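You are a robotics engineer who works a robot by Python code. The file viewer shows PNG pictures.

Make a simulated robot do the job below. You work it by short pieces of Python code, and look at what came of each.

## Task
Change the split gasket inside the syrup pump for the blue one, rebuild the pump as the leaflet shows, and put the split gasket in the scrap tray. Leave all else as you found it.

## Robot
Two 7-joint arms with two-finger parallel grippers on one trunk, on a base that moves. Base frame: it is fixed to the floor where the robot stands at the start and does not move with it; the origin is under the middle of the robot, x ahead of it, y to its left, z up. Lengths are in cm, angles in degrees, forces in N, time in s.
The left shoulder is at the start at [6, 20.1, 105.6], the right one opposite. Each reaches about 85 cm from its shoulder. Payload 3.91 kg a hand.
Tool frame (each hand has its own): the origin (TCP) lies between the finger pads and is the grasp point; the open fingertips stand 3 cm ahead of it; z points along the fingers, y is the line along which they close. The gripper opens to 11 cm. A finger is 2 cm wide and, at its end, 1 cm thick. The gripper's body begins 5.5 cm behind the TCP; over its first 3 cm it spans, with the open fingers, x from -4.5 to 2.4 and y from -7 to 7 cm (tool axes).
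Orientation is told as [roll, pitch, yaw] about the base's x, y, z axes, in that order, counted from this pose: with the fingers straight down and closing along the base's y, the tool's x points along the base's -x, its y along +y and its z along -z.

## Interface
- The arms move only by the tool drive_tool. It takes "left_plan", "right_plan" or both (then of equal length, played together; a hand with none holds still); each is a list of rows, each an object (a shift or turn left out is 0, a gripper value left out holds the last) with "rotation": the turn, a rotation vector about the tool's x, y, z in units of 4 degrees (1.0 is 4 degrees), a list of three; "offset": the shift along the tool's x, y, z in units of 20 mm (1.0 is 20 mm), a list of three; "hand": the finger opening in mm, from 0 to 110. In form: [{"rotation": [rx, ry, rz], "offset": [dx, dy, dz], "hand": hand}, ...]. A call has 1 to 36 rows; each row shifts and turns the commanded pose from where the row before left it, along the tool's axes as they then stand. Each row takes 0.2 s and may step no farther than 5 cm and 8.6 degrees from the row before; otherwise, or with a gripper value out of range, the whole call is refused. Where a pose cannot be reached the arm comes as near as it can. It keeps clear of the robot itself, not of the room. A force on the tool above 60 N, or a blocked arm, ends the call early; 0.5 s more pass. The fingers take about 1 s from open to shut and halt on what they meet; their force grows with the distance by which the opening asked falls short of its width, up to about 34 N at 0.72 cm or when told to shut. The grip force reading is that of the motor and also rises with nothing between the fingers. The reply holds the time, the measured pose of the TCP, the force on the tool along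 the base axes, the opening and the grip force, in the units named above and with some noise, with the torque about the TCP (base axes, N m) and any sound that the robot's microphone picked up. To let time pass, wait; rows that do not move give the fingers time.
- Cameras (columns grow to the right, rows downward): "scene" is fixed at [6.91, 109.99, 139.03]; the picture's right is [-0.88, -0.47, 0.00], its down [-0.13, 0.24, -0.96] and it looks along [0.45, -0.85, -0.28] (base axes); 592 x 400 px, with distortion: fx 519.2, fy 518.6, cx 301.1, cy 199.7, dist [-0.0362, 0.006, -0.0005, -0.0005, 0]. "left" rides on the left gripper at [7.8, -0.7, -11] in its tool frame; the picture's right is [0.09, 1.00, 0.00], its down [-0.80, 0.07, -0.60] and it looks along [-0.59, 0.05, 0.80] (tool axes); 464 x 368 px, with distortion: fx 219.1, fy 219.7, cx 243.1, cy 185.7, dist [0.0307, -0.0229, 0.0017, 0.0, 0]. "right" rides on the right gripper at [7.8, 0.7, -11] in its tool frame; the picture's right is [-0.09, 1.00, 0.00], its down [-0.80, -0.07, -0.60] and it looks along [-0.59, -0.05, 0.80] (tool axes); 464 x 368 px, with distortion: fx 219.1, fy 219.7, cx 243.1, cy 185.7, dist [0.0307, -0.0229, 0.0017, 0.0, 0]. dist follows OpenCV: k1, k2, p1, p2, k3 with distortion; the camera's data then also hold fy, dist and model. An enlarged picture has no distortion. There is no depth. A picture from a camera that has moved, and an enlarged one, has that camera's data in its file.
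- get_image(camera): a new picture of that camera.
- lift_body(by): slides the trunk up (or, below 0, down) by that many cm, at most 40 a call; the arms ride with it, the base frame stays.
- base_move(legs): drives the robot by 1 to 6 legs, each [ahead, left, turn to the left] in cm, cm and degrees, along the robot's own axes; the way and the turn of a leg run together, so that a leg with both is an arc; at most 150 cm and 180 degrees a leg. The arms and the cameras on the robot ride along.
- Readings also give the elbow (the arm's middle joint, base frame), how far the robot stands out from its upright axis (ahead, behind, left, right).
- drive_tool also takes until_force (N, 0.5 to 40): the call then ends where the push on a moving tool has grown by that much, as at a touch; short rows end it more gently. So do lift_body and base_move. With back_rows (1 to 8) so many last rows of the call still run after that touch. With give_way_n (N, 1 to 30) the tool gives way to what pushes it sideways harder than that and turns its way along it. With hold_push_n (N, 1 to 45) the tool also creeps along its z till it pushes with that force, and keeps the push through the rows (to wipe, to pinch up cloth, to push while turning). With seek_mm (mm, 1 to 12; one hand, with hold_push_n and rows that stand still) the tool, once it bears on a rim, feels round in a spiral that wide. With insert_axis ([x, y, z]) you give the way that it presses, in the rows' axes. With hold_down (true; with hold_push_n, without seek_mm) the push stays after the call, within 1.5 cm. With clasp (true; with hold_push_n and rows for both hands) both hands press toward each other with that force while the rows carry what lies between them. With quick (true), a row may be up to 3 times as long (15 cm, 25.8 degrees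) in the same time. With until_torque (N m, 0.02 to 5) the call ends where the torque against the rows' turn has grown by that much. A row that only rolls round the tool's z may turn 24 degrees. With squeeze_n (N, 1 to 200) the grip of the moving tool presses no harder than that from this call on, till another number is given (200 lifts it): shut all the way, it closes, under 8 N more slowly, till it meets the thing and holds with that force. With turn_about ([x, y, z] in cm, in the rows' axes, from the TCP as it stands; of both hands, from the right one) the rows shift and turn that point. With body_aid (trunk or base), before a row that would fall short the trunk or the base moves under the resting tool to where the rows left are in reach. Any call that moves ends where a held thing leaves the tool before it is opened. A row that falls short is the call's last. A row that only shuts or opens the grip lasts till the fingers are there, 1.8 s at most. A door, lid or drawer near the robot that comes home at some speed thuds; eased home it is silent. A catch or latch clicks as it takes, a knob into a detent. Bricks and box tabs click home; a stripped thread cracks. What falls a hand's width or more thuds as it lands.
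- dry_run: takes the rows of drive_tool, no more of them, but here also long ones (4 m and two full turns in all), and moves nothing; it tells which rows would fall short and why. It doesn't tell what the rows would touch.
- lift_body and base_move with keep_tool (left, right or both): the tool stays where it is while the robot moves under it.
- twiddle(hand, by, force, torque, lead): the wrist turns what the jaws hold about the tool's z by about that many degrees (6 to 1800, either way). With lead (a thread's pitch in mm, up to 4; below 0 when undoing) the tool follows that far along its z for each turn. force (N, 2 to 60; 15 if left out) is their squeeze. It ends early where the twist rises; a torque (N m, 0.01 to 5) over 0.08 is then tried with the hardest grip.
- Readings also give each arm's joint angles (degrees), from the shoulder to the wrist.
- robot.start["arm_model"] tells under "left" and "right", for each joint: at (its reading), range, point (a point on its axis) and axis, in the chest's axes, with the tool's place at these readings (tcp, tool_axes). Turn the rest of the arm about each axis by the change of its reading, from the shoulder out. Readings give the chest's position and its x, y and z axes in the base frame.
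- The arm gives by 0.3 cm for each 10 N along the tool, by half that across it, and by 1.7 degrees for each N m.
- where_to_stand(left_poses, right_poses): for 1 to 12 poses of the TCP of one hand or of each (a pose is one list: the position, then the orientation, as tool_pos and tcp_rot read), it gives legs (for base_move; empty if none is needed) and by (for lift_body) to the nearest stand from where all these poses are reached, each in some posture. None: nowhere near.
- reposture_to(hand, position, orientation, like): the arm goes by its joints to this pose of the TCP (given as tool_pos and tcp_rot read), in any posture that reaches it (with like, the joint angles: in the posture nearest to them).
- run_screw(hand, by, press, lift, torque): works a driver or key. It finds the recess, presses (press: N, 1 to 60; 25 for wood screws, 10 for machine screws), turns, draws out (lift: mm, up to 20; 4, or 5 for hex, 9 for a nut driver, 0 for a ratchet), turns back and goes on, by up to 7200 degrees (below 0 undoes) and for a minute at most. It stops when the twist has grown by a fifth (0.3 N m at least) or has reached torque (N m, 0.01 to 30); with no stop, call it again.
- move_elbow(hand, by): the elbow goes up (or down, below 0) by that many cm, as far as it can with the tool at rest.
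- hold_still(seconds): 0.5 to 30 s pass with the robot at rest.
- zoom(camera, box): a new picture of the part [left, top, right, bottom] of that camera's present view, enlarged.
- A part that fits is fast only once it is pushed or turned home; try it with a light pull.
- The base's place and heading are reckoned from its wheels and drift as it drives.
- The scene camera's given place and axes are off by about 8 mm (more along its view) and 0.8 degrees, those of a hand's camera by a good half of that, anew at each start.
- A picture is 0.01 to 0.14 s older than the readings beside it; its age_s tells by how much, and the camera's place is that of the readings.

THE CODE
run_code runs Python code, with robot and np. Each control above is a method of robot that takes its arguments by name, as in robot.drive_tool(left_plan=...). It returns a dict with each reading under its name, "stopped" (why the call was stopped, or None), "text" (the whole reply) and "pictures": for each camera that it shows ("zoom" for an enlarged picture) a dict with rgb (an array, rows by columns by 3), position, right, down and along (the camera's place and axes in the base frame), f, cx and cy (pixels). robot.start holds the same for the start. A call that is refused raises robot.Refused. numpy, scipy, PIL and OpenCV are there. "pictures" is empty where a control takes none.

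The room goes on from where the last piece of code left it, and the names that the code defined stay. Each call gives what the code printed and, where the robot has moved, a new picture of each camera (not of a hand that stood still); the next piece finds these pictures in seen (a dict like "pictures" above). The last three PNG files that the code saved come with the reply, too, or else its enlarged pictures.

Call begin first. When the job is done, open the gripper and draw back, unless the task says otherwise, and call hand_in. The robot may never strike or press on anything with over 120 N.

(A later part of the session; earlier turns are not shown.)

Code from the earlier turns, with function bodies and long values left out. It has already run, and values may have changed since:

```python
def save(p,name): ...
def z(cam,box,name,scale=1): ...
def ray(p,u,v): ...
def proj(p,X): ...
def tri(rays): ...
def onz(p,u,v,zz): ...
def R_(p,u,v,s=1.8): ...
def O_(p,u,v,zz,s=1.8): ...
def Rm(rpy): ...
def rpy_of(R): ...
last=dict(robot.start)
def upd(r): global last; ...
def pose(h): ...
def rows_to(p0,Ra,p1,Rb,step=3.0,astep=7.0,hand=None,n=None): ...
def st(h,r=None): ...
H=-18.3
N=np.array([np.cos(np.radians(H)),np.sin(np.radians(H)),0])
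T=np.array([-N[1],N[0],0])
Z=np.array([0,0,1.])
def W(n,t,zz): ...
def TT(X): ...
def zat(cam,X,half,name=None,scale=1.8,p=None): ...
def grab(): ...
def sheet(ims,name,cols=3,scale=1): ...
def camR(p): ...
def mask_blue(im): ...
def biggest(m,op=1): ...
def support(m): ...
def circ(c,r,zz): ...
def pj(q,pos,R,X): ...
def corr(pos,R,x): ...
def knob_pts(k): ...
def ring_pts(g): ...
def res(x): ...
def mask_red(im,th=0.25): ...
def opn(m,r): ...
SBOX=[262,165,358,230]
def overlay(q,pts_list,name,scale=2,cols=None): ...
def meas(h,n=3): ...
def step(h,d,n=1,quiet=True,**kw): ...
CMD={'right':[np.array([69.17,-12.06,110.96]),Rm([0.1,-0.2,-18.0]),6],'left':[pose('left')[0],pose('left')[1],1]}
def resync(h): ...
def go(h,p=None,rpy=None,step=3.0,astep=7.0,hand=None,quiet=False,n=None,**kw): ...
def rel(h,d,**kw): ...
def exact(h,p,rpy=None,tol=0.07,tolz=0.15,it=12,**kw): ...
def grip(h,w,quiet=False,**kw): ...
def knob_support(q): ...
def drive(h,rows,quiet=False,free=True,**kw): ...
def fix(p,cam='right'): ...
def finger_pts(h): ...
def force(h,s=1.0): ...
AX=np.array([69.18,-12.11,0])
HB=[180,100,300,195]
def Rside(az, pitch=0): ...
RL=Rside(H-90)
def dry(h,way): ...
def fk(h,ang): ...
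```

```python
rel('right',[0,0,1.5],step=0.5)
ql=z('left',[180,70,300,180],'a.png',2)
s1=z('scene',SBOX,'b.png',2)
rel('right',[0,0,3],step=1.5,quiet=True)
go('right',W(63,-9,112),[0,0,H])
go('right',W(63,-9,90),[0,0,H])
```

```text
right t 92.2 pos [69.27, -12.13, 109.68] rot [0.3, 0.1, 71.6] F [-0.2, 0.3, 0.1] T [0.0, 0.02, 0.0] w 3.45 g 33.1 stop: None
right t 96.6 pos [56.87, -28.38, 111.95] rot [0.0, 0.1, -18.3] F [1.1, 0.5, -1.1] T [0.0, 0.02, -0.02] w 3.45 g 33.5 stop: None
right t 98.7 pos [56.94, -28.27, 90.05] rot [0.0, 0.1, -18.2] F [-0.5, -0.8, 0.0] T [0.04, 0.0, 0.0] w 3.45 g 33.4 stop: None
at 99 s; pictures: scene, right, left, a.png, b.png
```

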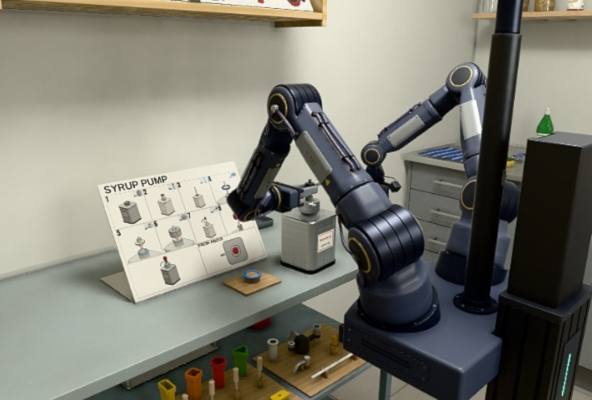

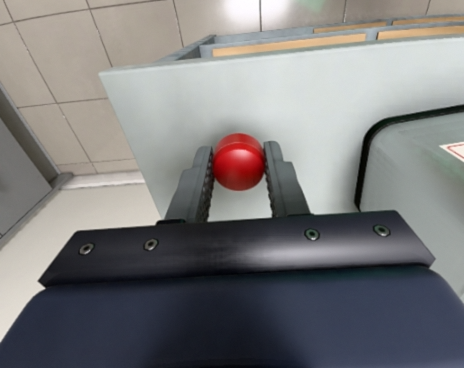

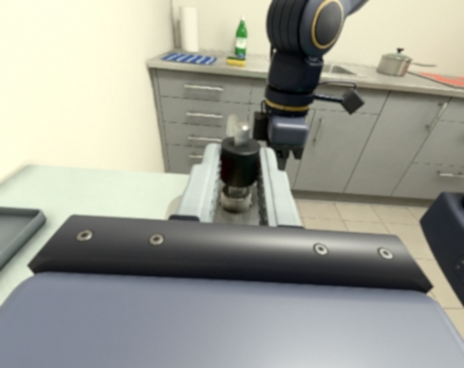

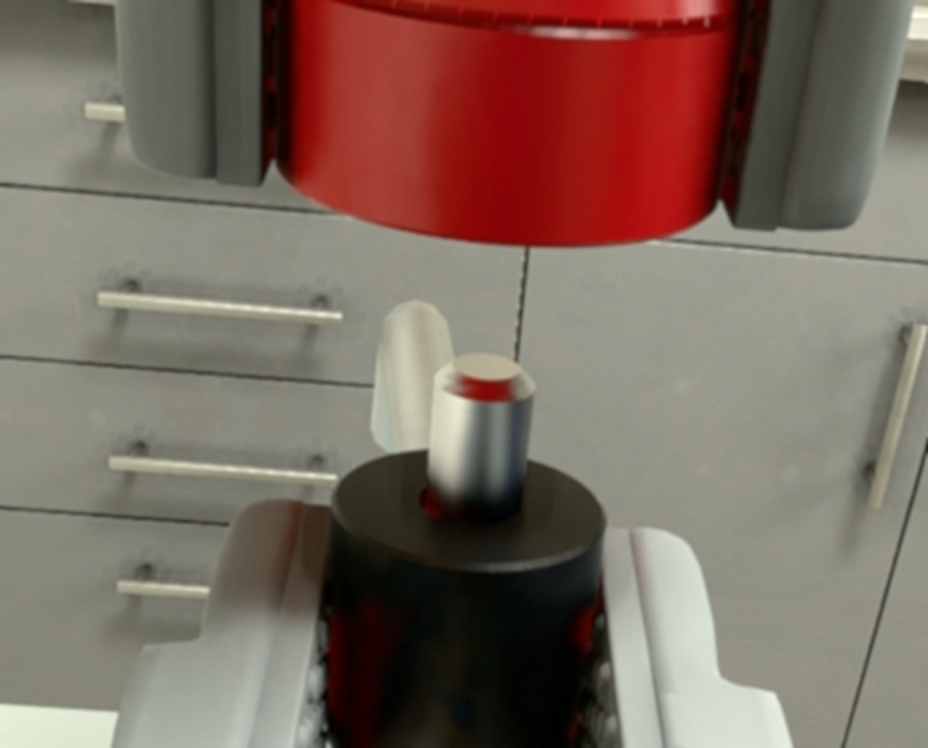

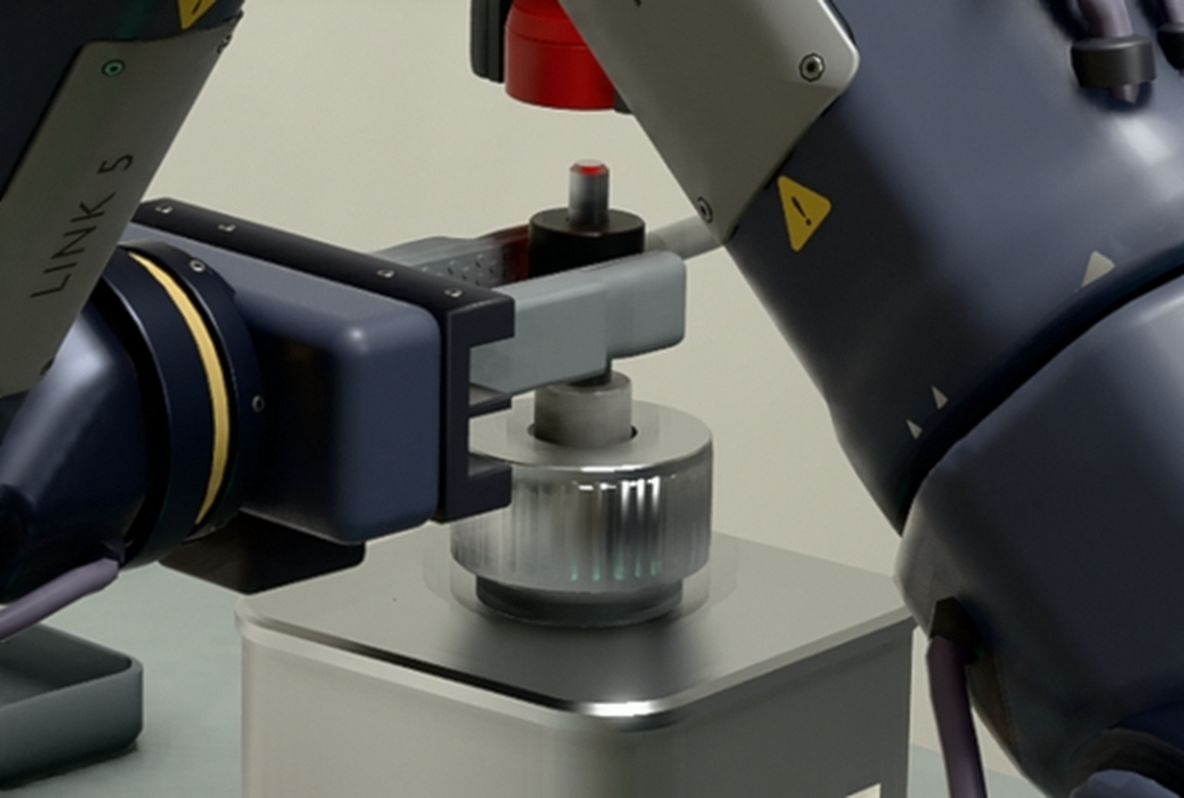

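```python
go('right',W(63,-9,84.8),[0,0,H],quiet=True)
def touch(h,zmin,f=3,dz=0.1,**kw):
    # step down until the upward force has grown by f; keeps the commanded pose tracked
    f0=force(h,0.6)[0][2]; log=[]
    while CMD[h][0][2]>zmin:
        r=rel(h,[0,0,-dz],n=1,quiet=True,free=False)
        fz=r[h+'_force'][2]-f0
        if fz>f*0.6: fz=force(h,0.6)[0][2]-f0
        log.append((round(float(CMD[h][0][2]),2),round(float(fz),1)))
        if r['stopped'] or fz>f: break
    print(log[-8:]); st(h); return log
log=touch('right',82.0,3,0.12)
```

```text
[(83.72, 0.2), (83.6, 0.4), (83.48, 0.8), (83.36, -0.5), (83.24, -0.1), (83.12, -0.2), (83.0, 1.6), (82.88, 6.0)]
right t 108.4 pos [56.97, -28.28, 83.03] rot [-0.1, 0.2, -18.2] F [-1.5, 1.0, 5.9] T [-0.06, 0.02, 0.02] w 3.45 g 33.5 stop: None
at 108 s; pictures: scene, right
```

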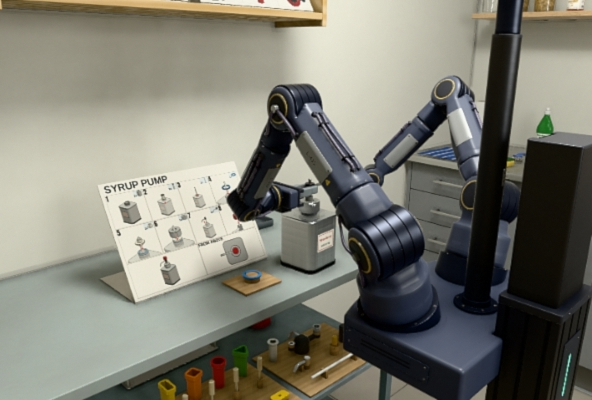

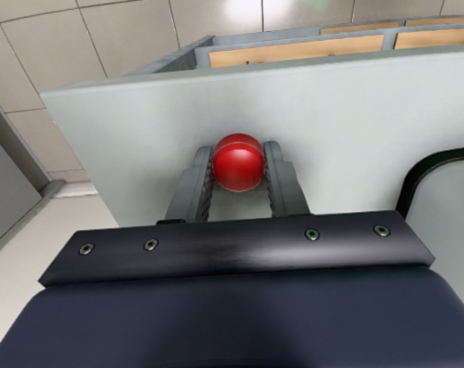

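```python
rel('right',[0,0,0.15],quiet=True,free=False)
PK=[CMD['right'][0].copy(),CMD['right'][1].copy()]
ref_knob2=z('right',HB,'a.png')
grip('right',55)
rel('right',[0,0,6],step=1.5,quiet=True)
go('right',W(60,-9,112),[0,0,H])
for i in range(4):
    r=rel('left',[0,0,0.3],n=2,free=False)
    if r['stopped'] or r['left_force'][2]<-6: break
ql=z('left',[180,90,300,200],'a.png',2)
s1=z('scene',SBOX,'b.png',2)
```

```text
right t 110.2 pos [56.99, -28.4, 83.07] rot [-0.1, 0.1, -18.2] F [0.4, 1.3, 2.5] T [-0.06, 0.01, 0.03] w 5.53 g 0.1 stop: None
right t 113.6 pos [54.29, -27.45, 111.99] rot [0.0, 0.2, -18.2] F [0.5, 0.7, -0.8] T [-0.03, 0.01, 0.02] w 5.53 g 0.0 stop: None
left t 114.2 pos [69.87, -10.24, 102.44] rot [-14.5, 89.8, 57.1] F [-0.3, -0.6, 0.1] T [0.01, 0.03, 0.0] w 2.47 g 34.3 stop: None
left t 114.9 pos [69.7, -10.31, 102.86] rot [-27.2, 89.9, 44.4] F [-0.1, -0.2, -0.6] T [-0.01, 0.05, 0.0] w 2.47 g 34.6 stop: None
left t 115.7 pos [69.74, -10.27, 103.21] rot [-25.6, 89.9, 46.0] F [0.2, 1.2, 0.4] T [-0.02, 0.0, -0.03] w 2.47 g 34.0 stop: None
left t 116.4 pos [69.84, -10.3, 103.42] rot [-18.5, 89.9, 53.2] F [0.0, 1.0, -1.0] T [0.02, 0.01, 0.01] w 2.47 g 34.5 stop: None
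at 116 s; pictures: scene, right, left, a.png, b.png
```

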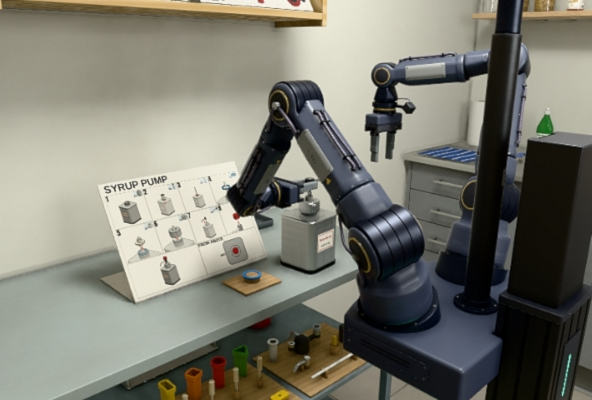

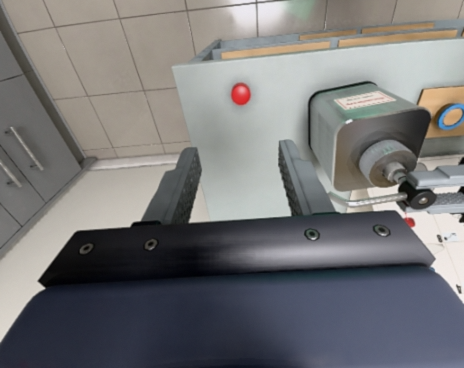

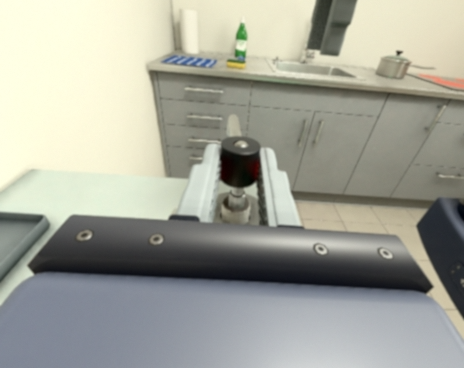

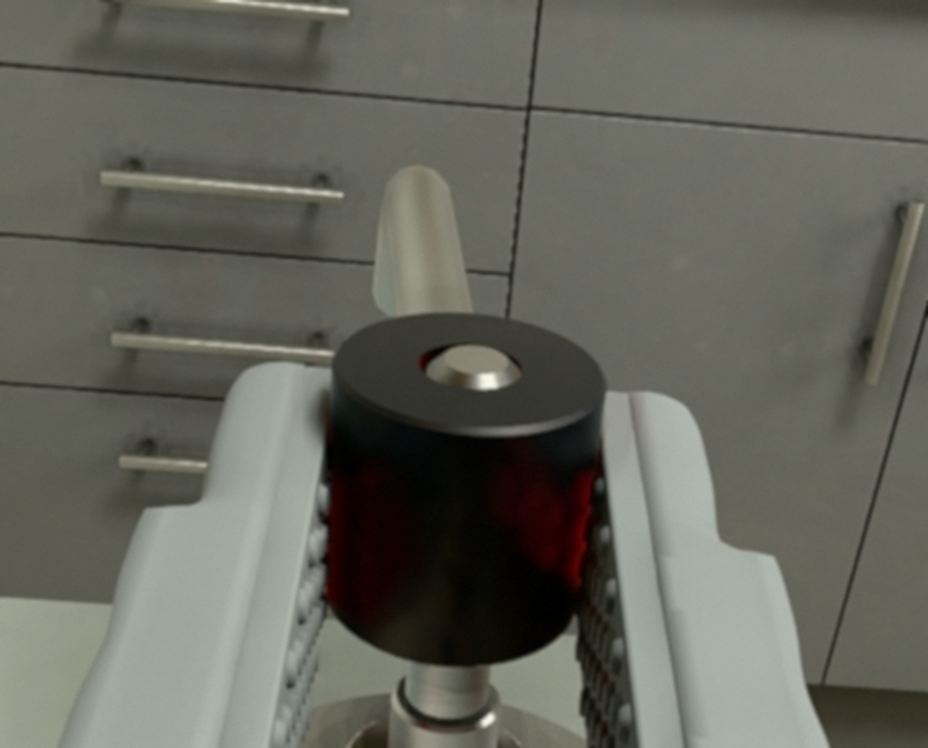

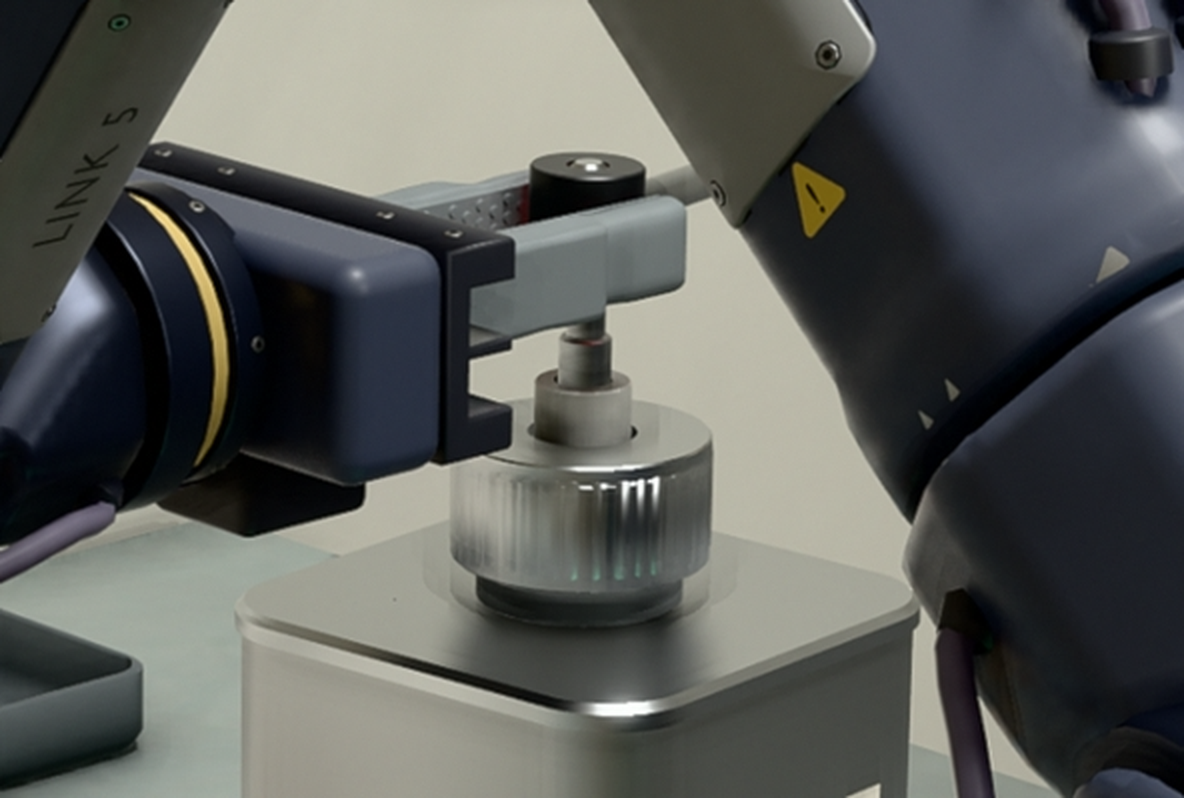

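```python
for i in range(4):
    r=rel('left',[0,0,0.8],n=3)
    if r['stopped'] or r['left_force'][2]<-6: break
s1=z('scene',SBOX,'b.png',2)
go('left',AX+2*T+110.5*Z,RL,step=1.5)
go('left',AX+27*T+110.5*Z,RL,step=2.5)
go('left',AX+27*T+106*Z,RL,step=2.5)
s2=z('scene',SBOX,'c.png',2)
```

```text
left t 117.5 pos [69.9, -10.21, 104.34] rot [-43.0, 89.9, 28.6] F [-0.1, -0.2, -0.5] T [-0.01, -0.01, 0.01] w 2.47 g 33.6 stop: None
left t 118.5 pos [69.81, -10.25, 105.11] rot [-21.3, 89.9, 50.4] F [0.1, 0.1, 0.3] T [0.01, 0.0, 0.01] w 2.47 g 34.1 stop: None
left t 119.6 pos [69.78, -10.29, 105.87] rot [-27.4, 89.8, 44.3] F [0.1, -0.1, 0.0] T [0.0, 0.02, 0.02] w 2.47 g 33.9 stop: None
left t 120.5 pos [69.74, -10.1, 106.79] rot [-22.7, 89.8, 49.0] F [-0.4, 0.0, -0.1] T [0.04, -0.03, -0.01] w 2.47 g 34.4 stop: None
left t 121.5 pos [69.95, -10.27, 110.47] rot [3.1, 89.8, 74.8] F [0.8, 0.3, 0.4] T [0.0, 0.01, 0.0] w 2.47 g 33.7 stop: None
left t 124.2 pos [77.68, 13.62, 110.79] rot [-38.2, 90.0, 33.3] F [0.4, 0.3, -0.4] T [0.0, 0.01, -0.01] w 2.47 g 34.6 stop: None
left t 125.1 pos [77.77, 13.52, 106.22] rot [-101.4, 89.9, -29.6] F [0.4, 0.0, 0.0] T [0.02, -0.01, 0.0] w 2.47 g 34.2 stop: None
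at 125 s; pictures: scene, left, b.png, c.png
```

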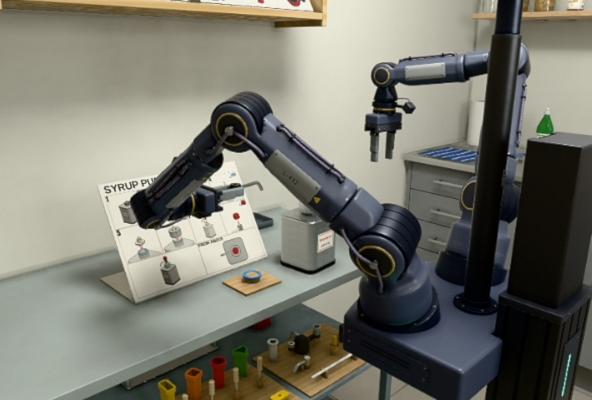

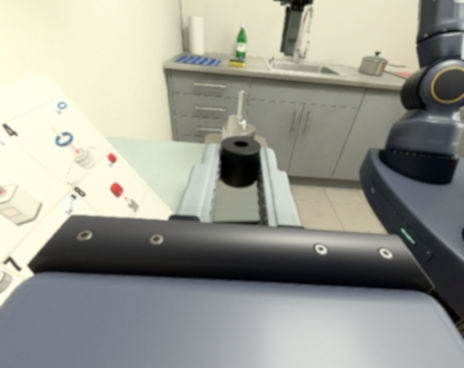

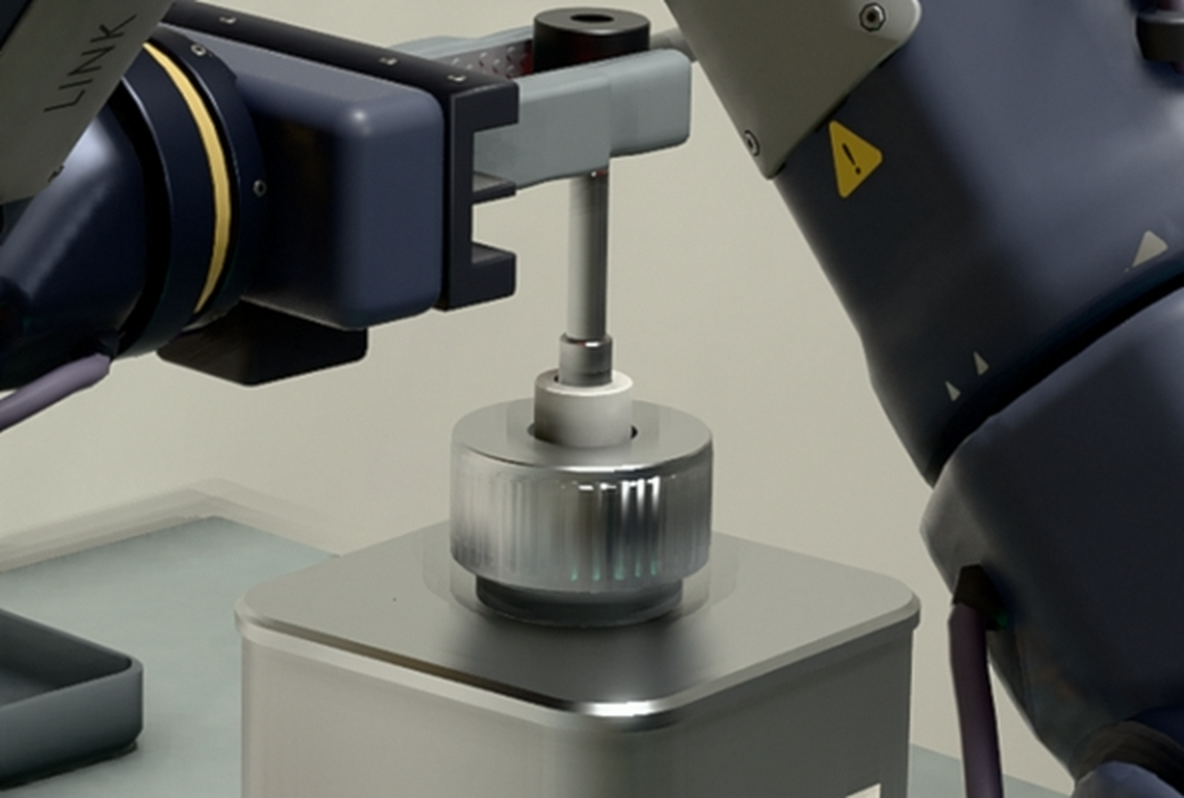

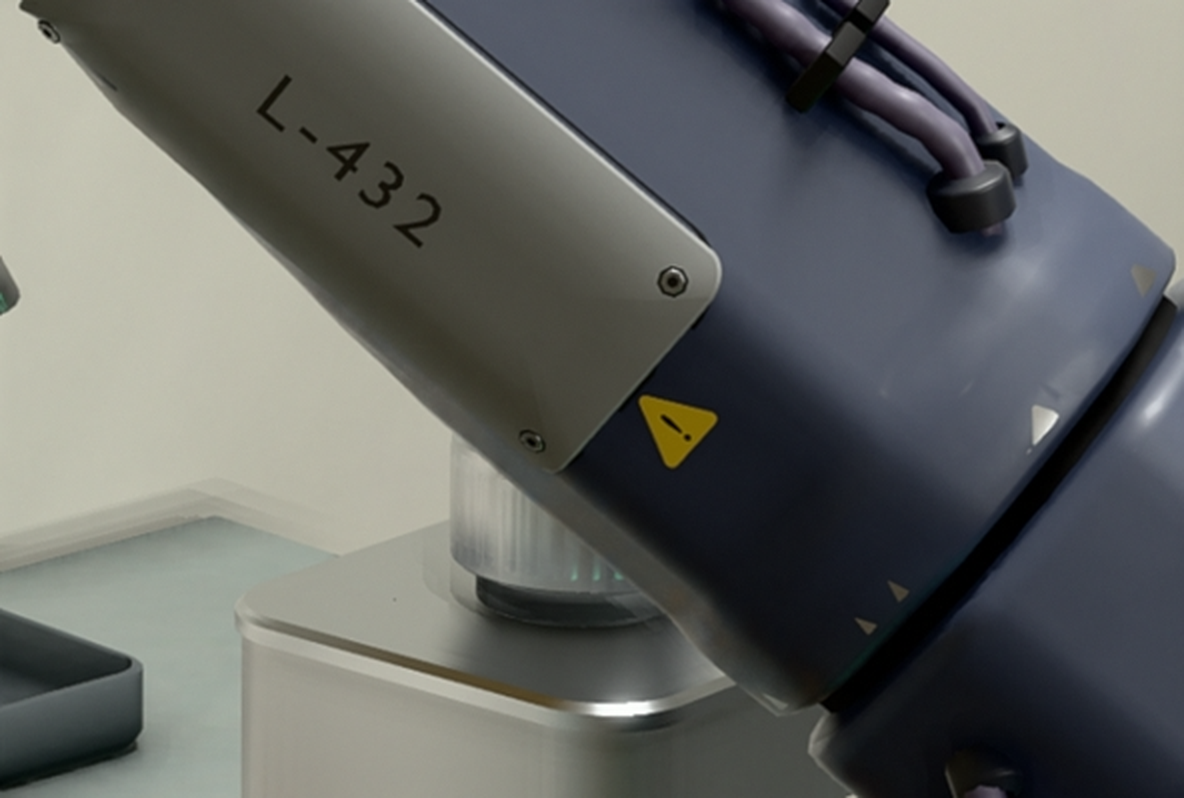

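```python
go('left',W(62,35,103),Rside(H-78),step=2.5)
print(fk('left',last['left_joint angles']),last['left_joint angles'])
r=upd(robot.move_elbow(hand='left',by=6)); print(r['left_elbow'],r['left_joint angles'])
s2=z('scene',SBOX,'c.png',2)
```

```text
left t 126.4 pos [69.9, 13.83, 103.14] rot [-174.4, 89.9, -90.8] F [1.0, -0.3, 0.3] T [0.02, 0.01, 0.01] w 2.47 g 33.9 stop: None
[array([25.19, 29.15, 90.38]), array([ 25.2 ,  34.68, 105.5 ]), array([ 30.34,  39.46, 112.81]), array([ 42.33,  50.62, 129.89]), array([ 47.24,  52.06, 121.31]), array([ 57.67,  55.13, 103.09]), array([ 59.11,  48.28, 103.12]), array([ 61.89,  35.07, 103.17])] [20.9, 32.9, -13.7, 107.6, 67.3, 92.5, 30.7]
[55.71, 34.86, 129.92] [20.9, 32.9, -13.7, 107.5, 67.2, 92.6, 30.8]
at 127 s; pictures: scene, left, c.png
```

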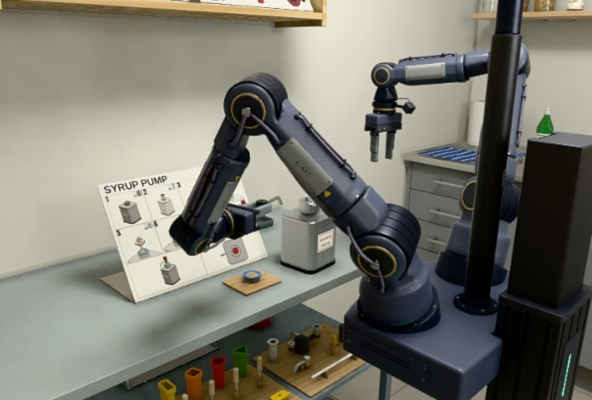

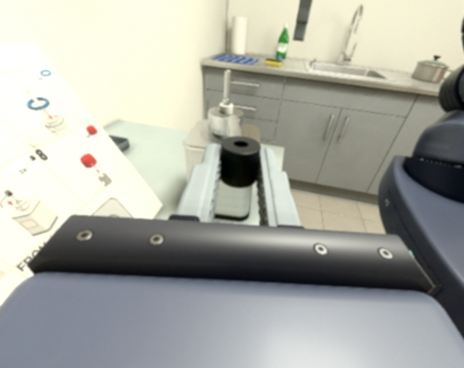

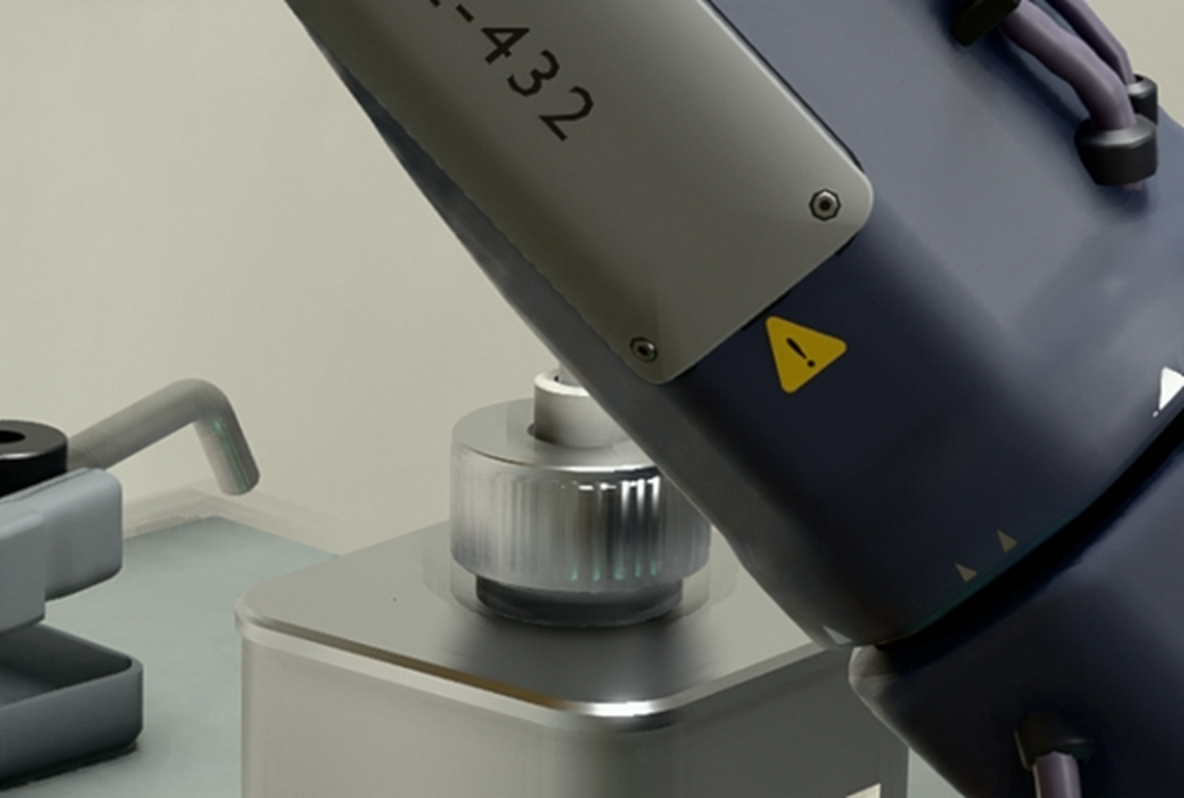

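```python
go('left',W(55,38,122),Rside(H-75),step=2.5)
print(fk('left',last['left_joint angles']),last['left_joint angles'])
go('right',AX+112*Z-2*N,[0,0,H],hand=80)
s2=z('scene',SBOX,'c.png',2)
q=fix(zat('right',AX+99*Z,45))
overlay(q,[circ(AX,2.9,98.67)[::2],circ(AX,2.9,95.85)[::2],circ(AX,1.07,99.9)[::4],circ(AX,0.3,105)[::8]],'a.png')
q_col0=q
```

```text
left t 129.1 pos [64.16, 18.73, 122.2] rot [-0.4, 89.8, 86.2] F [-0.1, -0.8, -0.1] T [0.0, 0.0, 0.0] w 2.47 g 34.2 stop: None
[array([25.14, 29.13, 90.39]), array([ 25.13,  34.66, 105.51]), array([ 25.11,  38.13, 115.04]), array([ 25.05,  46.25, 137.27]), array([ 32.98,  49.95, 132.45]), array([ 49.83,  57.82, 122.23]), array([ 51.63,  51.05, 122.21]), array([ 55.1 ,  38.01, 122.19])] [18.4, -0.1, -14.4, 109.1, 65.7, 98.8, 60.8]
right t 131.6 pos [67.29, -11.51, 111.83] rot [-0.1, 0.2, -18.2] F [0.3, 0.6, 0.3] T [0.0, -0.01, 0.03] w 7.93 g 0.0 stop: None
at 132 s; pictures: scene, right, left, c.png, a.png
```

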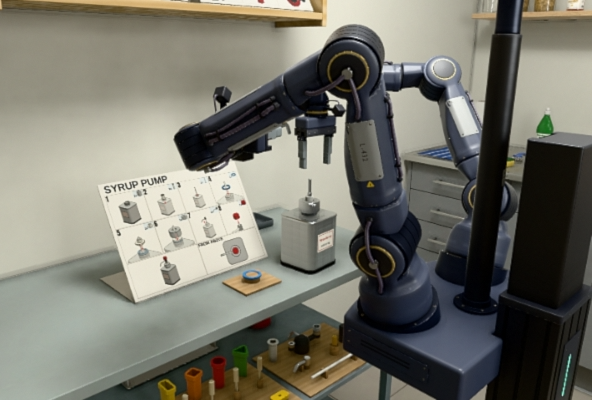

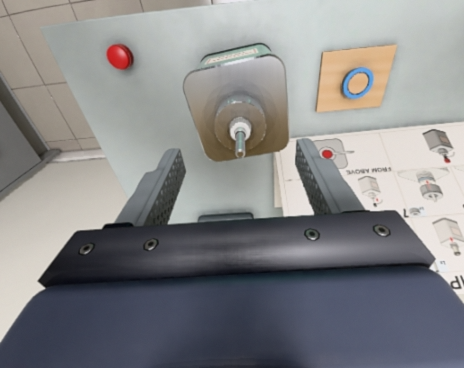

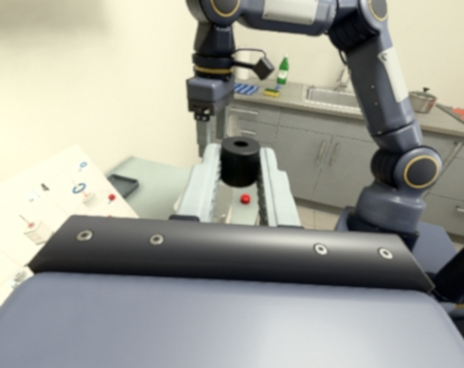

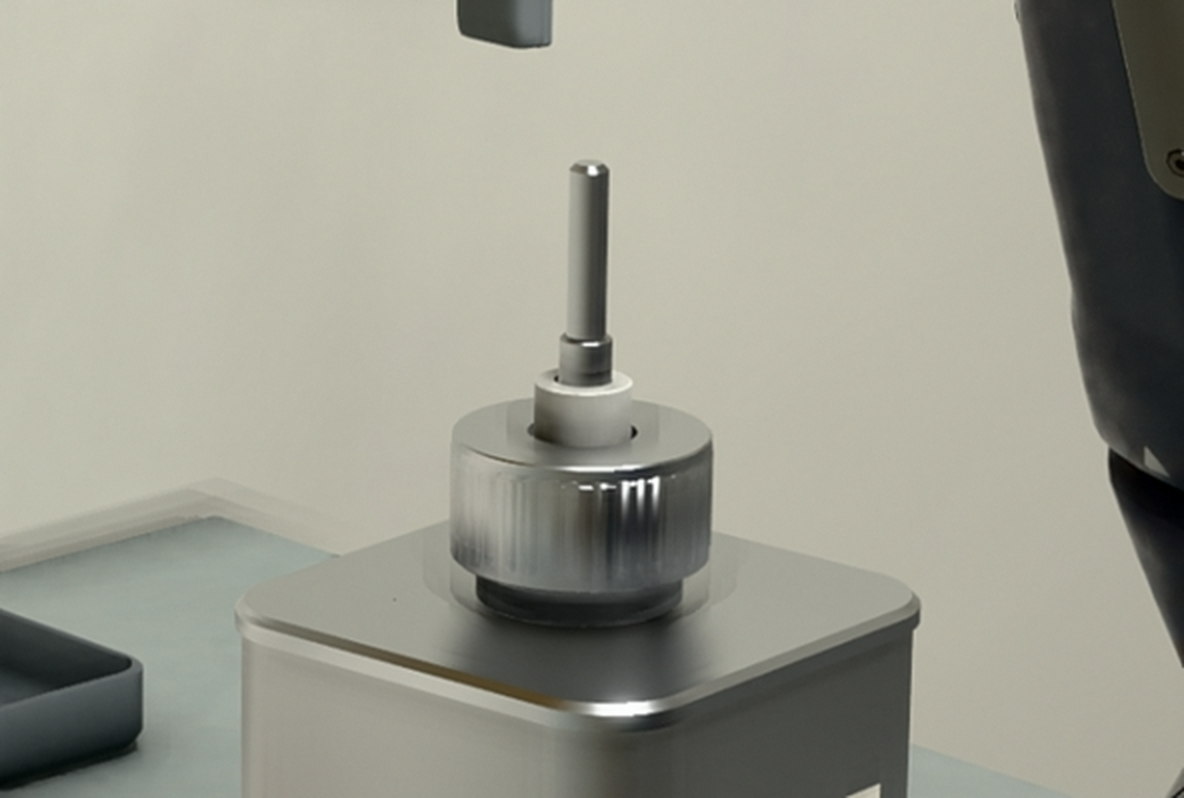

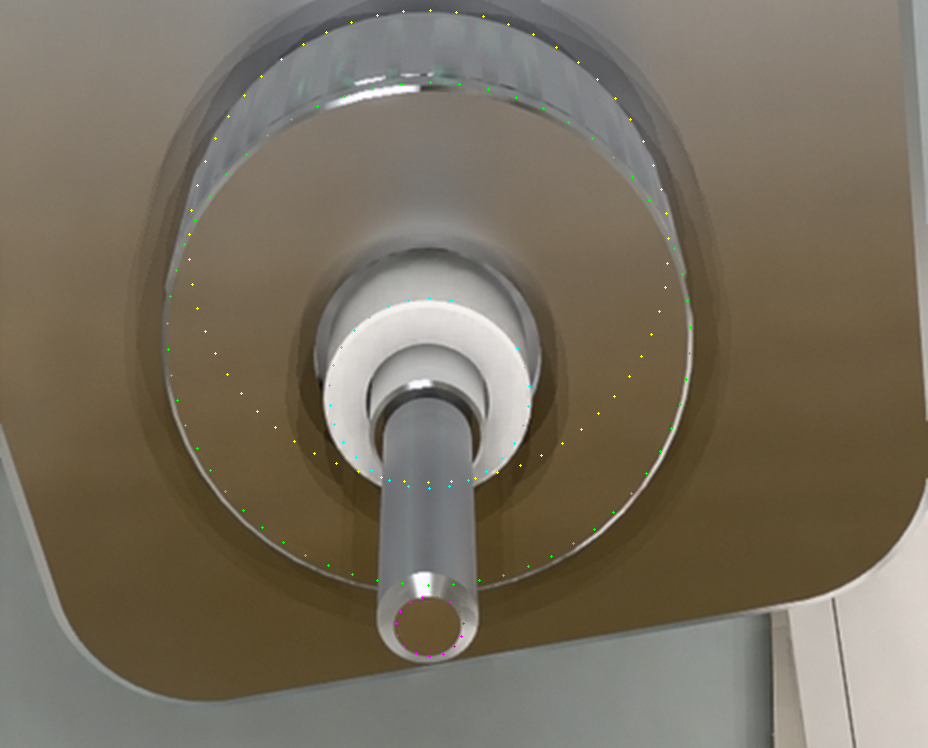

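```python
AC=AX+0.04*N
go('right',AC+104*Z,[0,0,H],step=2,quiet=True)
go('right',AC+100.05*Z,[0,0,H],step=0.6,until_force=4)
print(force('right'))
grip('right',0,squeeze_n=200)
print(force('right'))
CBOX=[255,170,363,280]
can0=z('scene',CBOX,'a.png',2)
for i in range(4):
    r=go('right',None,[0,0,H+3*(i+1)],n=2,free=False)
    if r['stopped'] or abs(r['right_wrist_torque'][2])>1.2: break
can1=z('scene',CBOX,'b.png',2)
```

```text
right t 135.1 pos [69.28, -12.09, 99.93] rot [0.0, 0.2, -18.2] F [0.3, -0.6, 0.4] T [-0.01, -0.02, -0.02] w 7.93 g 0.0 stop: None
(array([ 0.5, -0.6,  0.6]), array([ 0.  ,  0.03, -0.02]))
right t 137.9 pos [69.13, -12.21, 100.0] rot [0.0, 0.2, -18.2] F [-1.7, 0.6, 2.5] T [0.02, -0.02, 0.03] w 5.78 g 33.6 stop: None
(array([-1.8,  0.2,  2.3]), array([-0.01, -0.01,  0.02]))
right t 139.6 pos [69.18, -12.23, 100.0] rot [0.0, 0.3, -16.6] F [-2.5, -0.9, 1.3] T [0.01, 0.05, -0.5] w 5.82 g 33.5 stop: None
right t 140.2 pos [69.17, -12.22, 100.0] rot [0.1, 0.0, -13.2] F [-0.4, 0.7, 3.0] T [0.06, 0.09, -0.45] w 5.78 g 34.2 stop: None
right t 140.9 pos [69.17, -12.22, 100.0] rot [0.0, 0.1, -10.0] F [-1.8, 0.2, 2.0] T [0.07, -0.03, -0.34] w 5.78 g 33.8 stop: None
right t 141.5 pos [69.18, -12.21, 100.0] rot [0.0, -0.1, -7.0] F [-1.3, 2.2, 2.1] T [-0.03, -0.05, -0.3] w 5.78 g 33.7 stop: None
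at 141 s; pictures: scene, right, a.png, b.png
```

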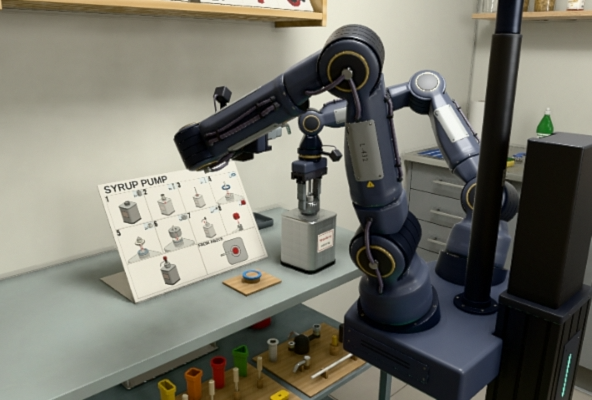

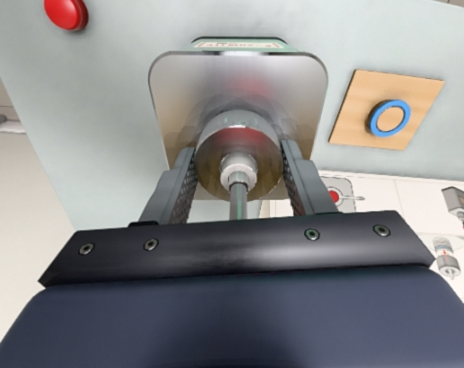

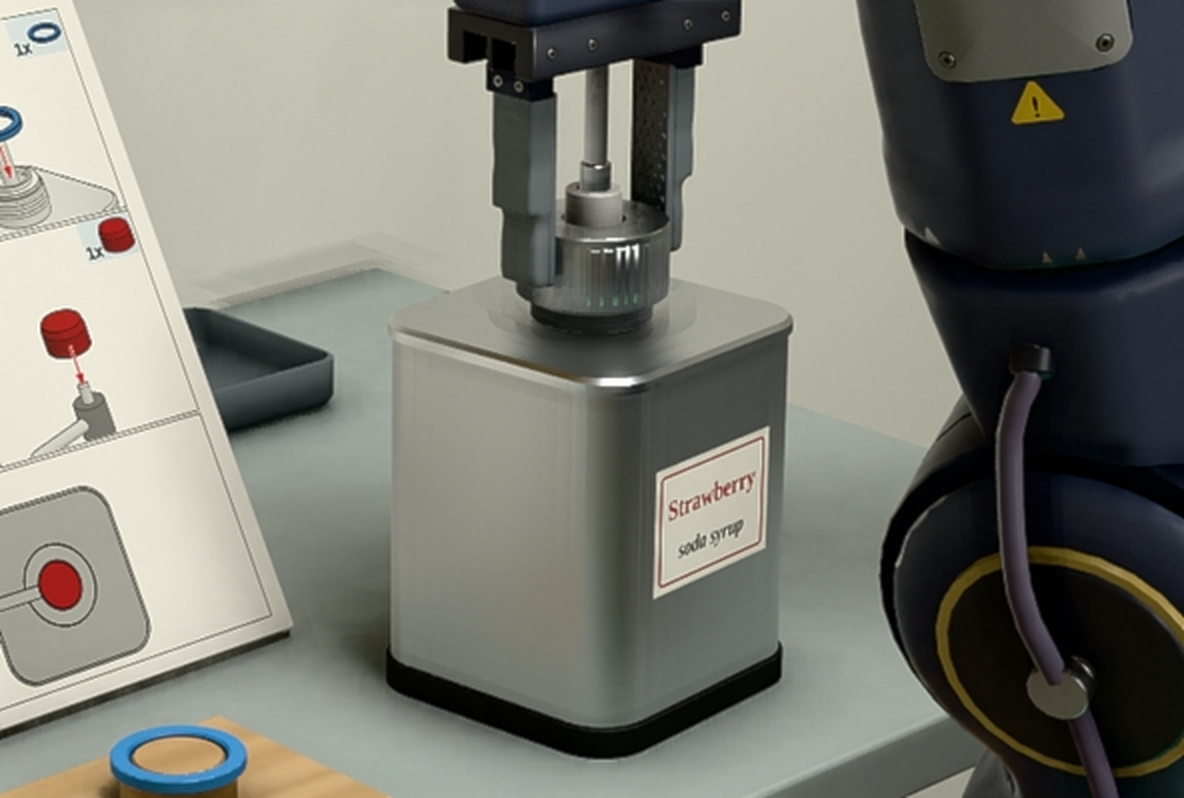

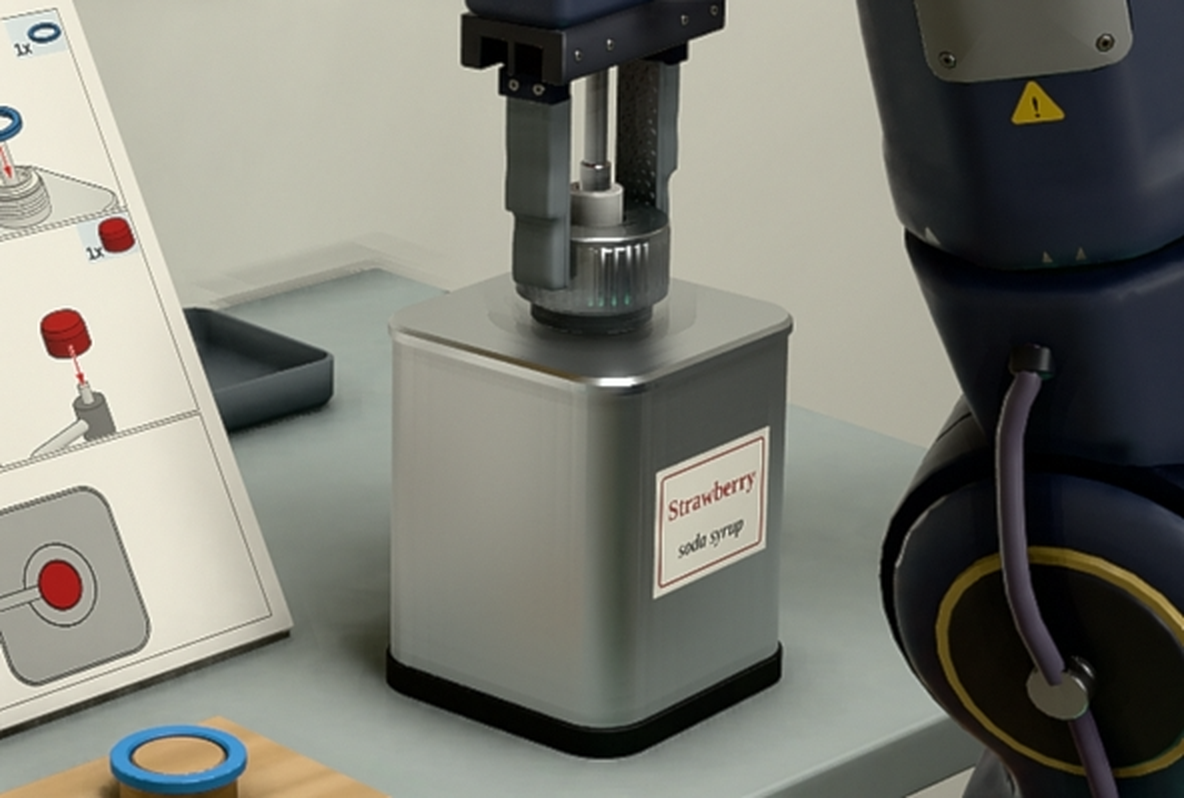

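```python
yaw=H+12; total=12
def turn_to(y1,dz=0,quiet=True,astep=7.5,**kw):
    global yaw,total
    p=CMD['right'][0].copy(); p[:2]=AC[:2]; p[2]+=dz
    r=go('right',p,[0,0,y1],astep=astep,quiet=quiet,free=False,**kw); yaw=y1; return r
for i in range(9):
    fz=last['right_force'][2]
    r=turn_to(yaw+15,dz=0.012+0.01*fz); total+=15
    f,tq=force('right',0.5)
    print(total,round(CMD['right'][0][2],3),f,tq,r['stopped'],[l for l in r['text'].split('\n') if 'heard' in l])
    if r['stopped']: break
s2=z('scene',SBOX,'c.png',2)
print(r['text'])
```

```text
27 100.073 [-1.6  0.4  2.4] [ 0.03 -0.04 -0.03] None []
42 100.109 [-1.6  1.   0. ] [ 0.03 -0.05 -0.01] None []
57 100.121 [-1.7  1.  -0.3] [ 0.01 -0.04  0.  ] None []
72 100.13 [-2.1  0.8 -1.3] [ 0.03 -0.05  0.04] None []
87 100.129 [-1.6  0.5  2. ] [0.02 0.02 0.04] None []
102 100.161 [-3.2  2.8  2.5] [-0.01 -0.04 -0.07] None []
117 100.198 [-4.5  2.6  2.4] [-0.02 -0.11 -0.02] None []
132 100.234 [-5.4  1.2 -0.1] [ 0.05 -0.11 -0.05] None []
147 100.245 [-4.1  1.2  0.1] [ 0.02 -0.09 -0.05] None []
time_s: 153.3
left_tool_pos: [64.17, 18.71, 122.17]
left_tcp_rot: [-0.8, 89.9, 85.7]
left_force: [-0.1, 0.0, -0.4]
left_wrist_torque: [0.02, 0.04, 0.02]
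left_width: 2.47
left_finger_force: 34.8
left_joint angles: [18.5, -0.2, -14.5, 109.3, 65.7, 98.9, 60.6]
left_elbow: [38.3, 35.81, 137.69]
right_tool_pos: [69.05, -12.1, 100.13]
right_tcp_rot: [0.0, 0.1, 128.6]
right_force: [-4.9, 0.9, 0.1]
right_wrist_torque: [0.06, -0.08, -0.04]
right_width: 5.78
right_finger_force: 34.0
right_joint angles: [7.2, 53.5, 55.4, 81.4, -57.1, 85.2, -90.5]
right_elbow: [44.36, -31.28, 123.42]
right joints allow a turn about the tool's z of: [340.0, -90.0]
trunk travel left (down, up): [-50.0, 9.0]
robot x, y, heading: [22.84, 7.91, -18.2]
stands out: [59.1, 28.7, 48.2, 37.9]
chest position: [22.84, 7.79, 105.6]
chest axes: [[0.9501, -0.312, -0.0012], [0.312, 0.9501, -0.0004], [0.0013, 0.0, 1.0]]
at 154 s; pictures: scene, right, c.png
```

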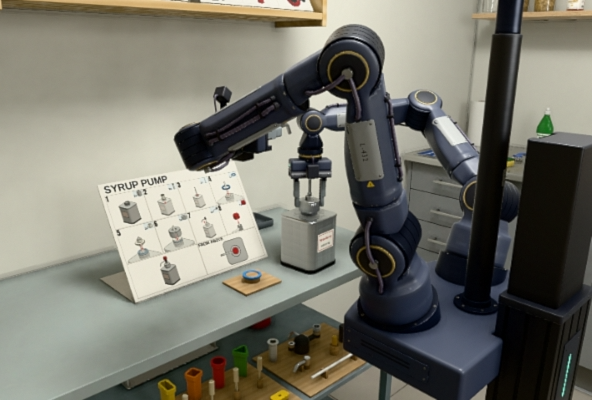

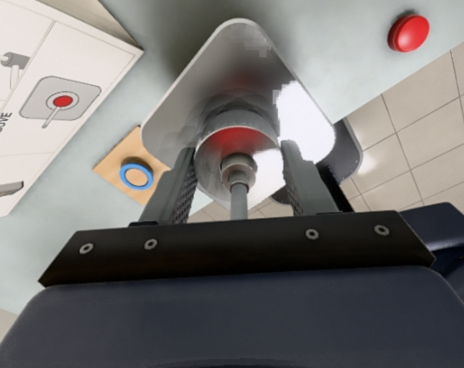

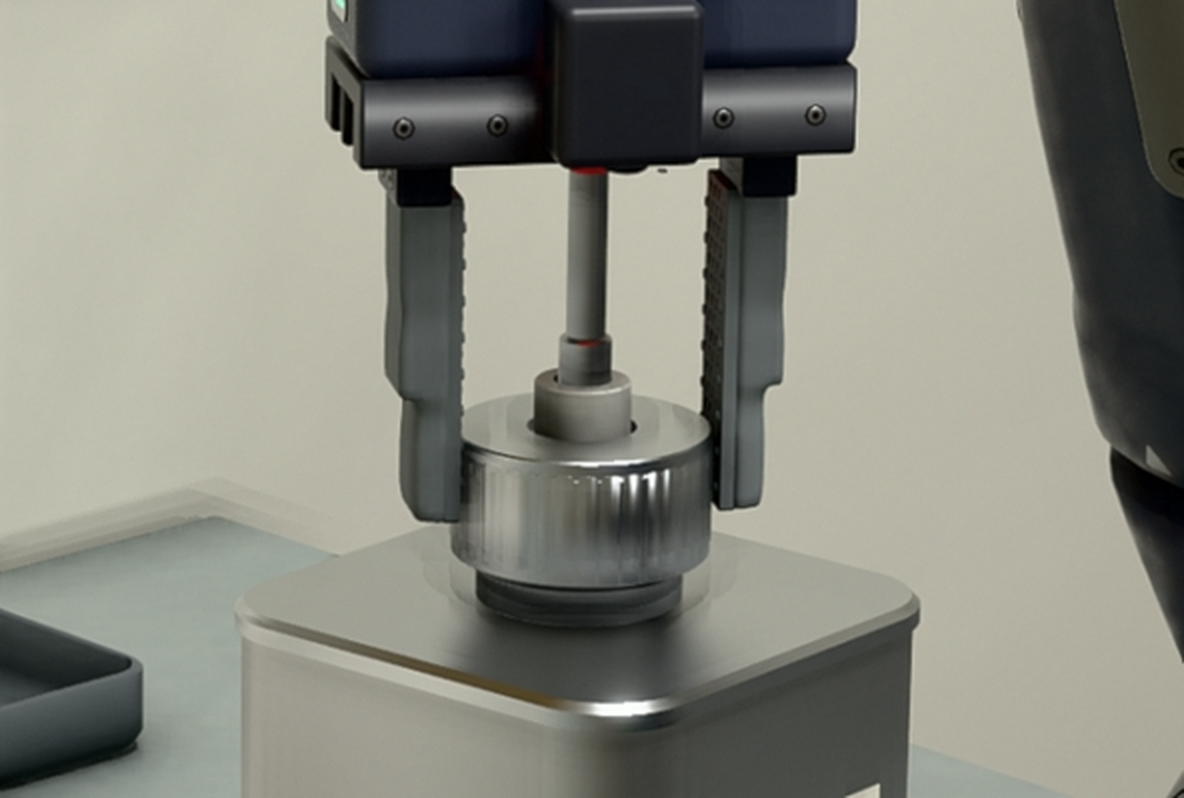

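```python
AC=AX+np.array([0.005,0.0,0])
def heard(r): return [l for l in r['text'].split('\n') if 'heard' in l]
def unscrew_stroke(y0,y1):
    global total
    grip('right',70,quiet=True)
    turn_to(y0,astep=8.4)
    grip('right',0,quiet=True)
    for i in range(int(round((y1-y0)/30))):
        fz=force('right',0.5)[0][2]
        r=turn_to(yaw+30,dz=0.025+0.015*np.clip(fz+2.0,-4,4)); total+=30
        f,tq=force('right',0.5)
        print(total,round(CMD['right'][0][2],3),f,tq,r['stopped'],heard(r))
        if r['stopped']: return r
unscrew_stroke(H-60,H+120)
unscrew_stroke(H-60,H+120)
s2=z('scene',SBOX,'c.png',2)
```

```text
177 100.3 [ 2.4 -4.4  0.4] [ 0.03 -0.01  0.02] None []
207 100.352 [ 2.9 -3.8 -1. ] [0.01 0.01 0.04] None []
237 100.401 [ 1.7 -3.1  0. ] [ 0.   -0.03  0.01] None []
267 100.449 [ 2.8 -3.8  0.2] [ 0.08 -0.01 -0.03] None []
297 100.502 [ 2.2 -3.3 -0.8] [0.   0.   0.02] None []
327 100.565 [ 1.7 -3.7 -0.3] [-0.01 -0.01  0.03] None []
357 100.618 [-0.9  1.5 -0.1] [ 0.   -0.04 -0.03] None []
387 100.681 [-1.1  0.4  0. ] [ 0.03 -0.03 -0.04] None []
417 100.731 [-1.4  0.8  0. ] [ 0.01 -0.03  0.02] None []
447 100.789 [4.5 2.9 0.9] [-0.01 -0.01  0.06] None []
477 100.02 [3.5 4.4 1.2] [-0.01  0.    0.  ] None []
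507 100.105 [ 3.9  0.5 -0.1] [ 0.   -0.06  0.  ] None []
at 184 s; pictures: scene, right, left, c.png
```

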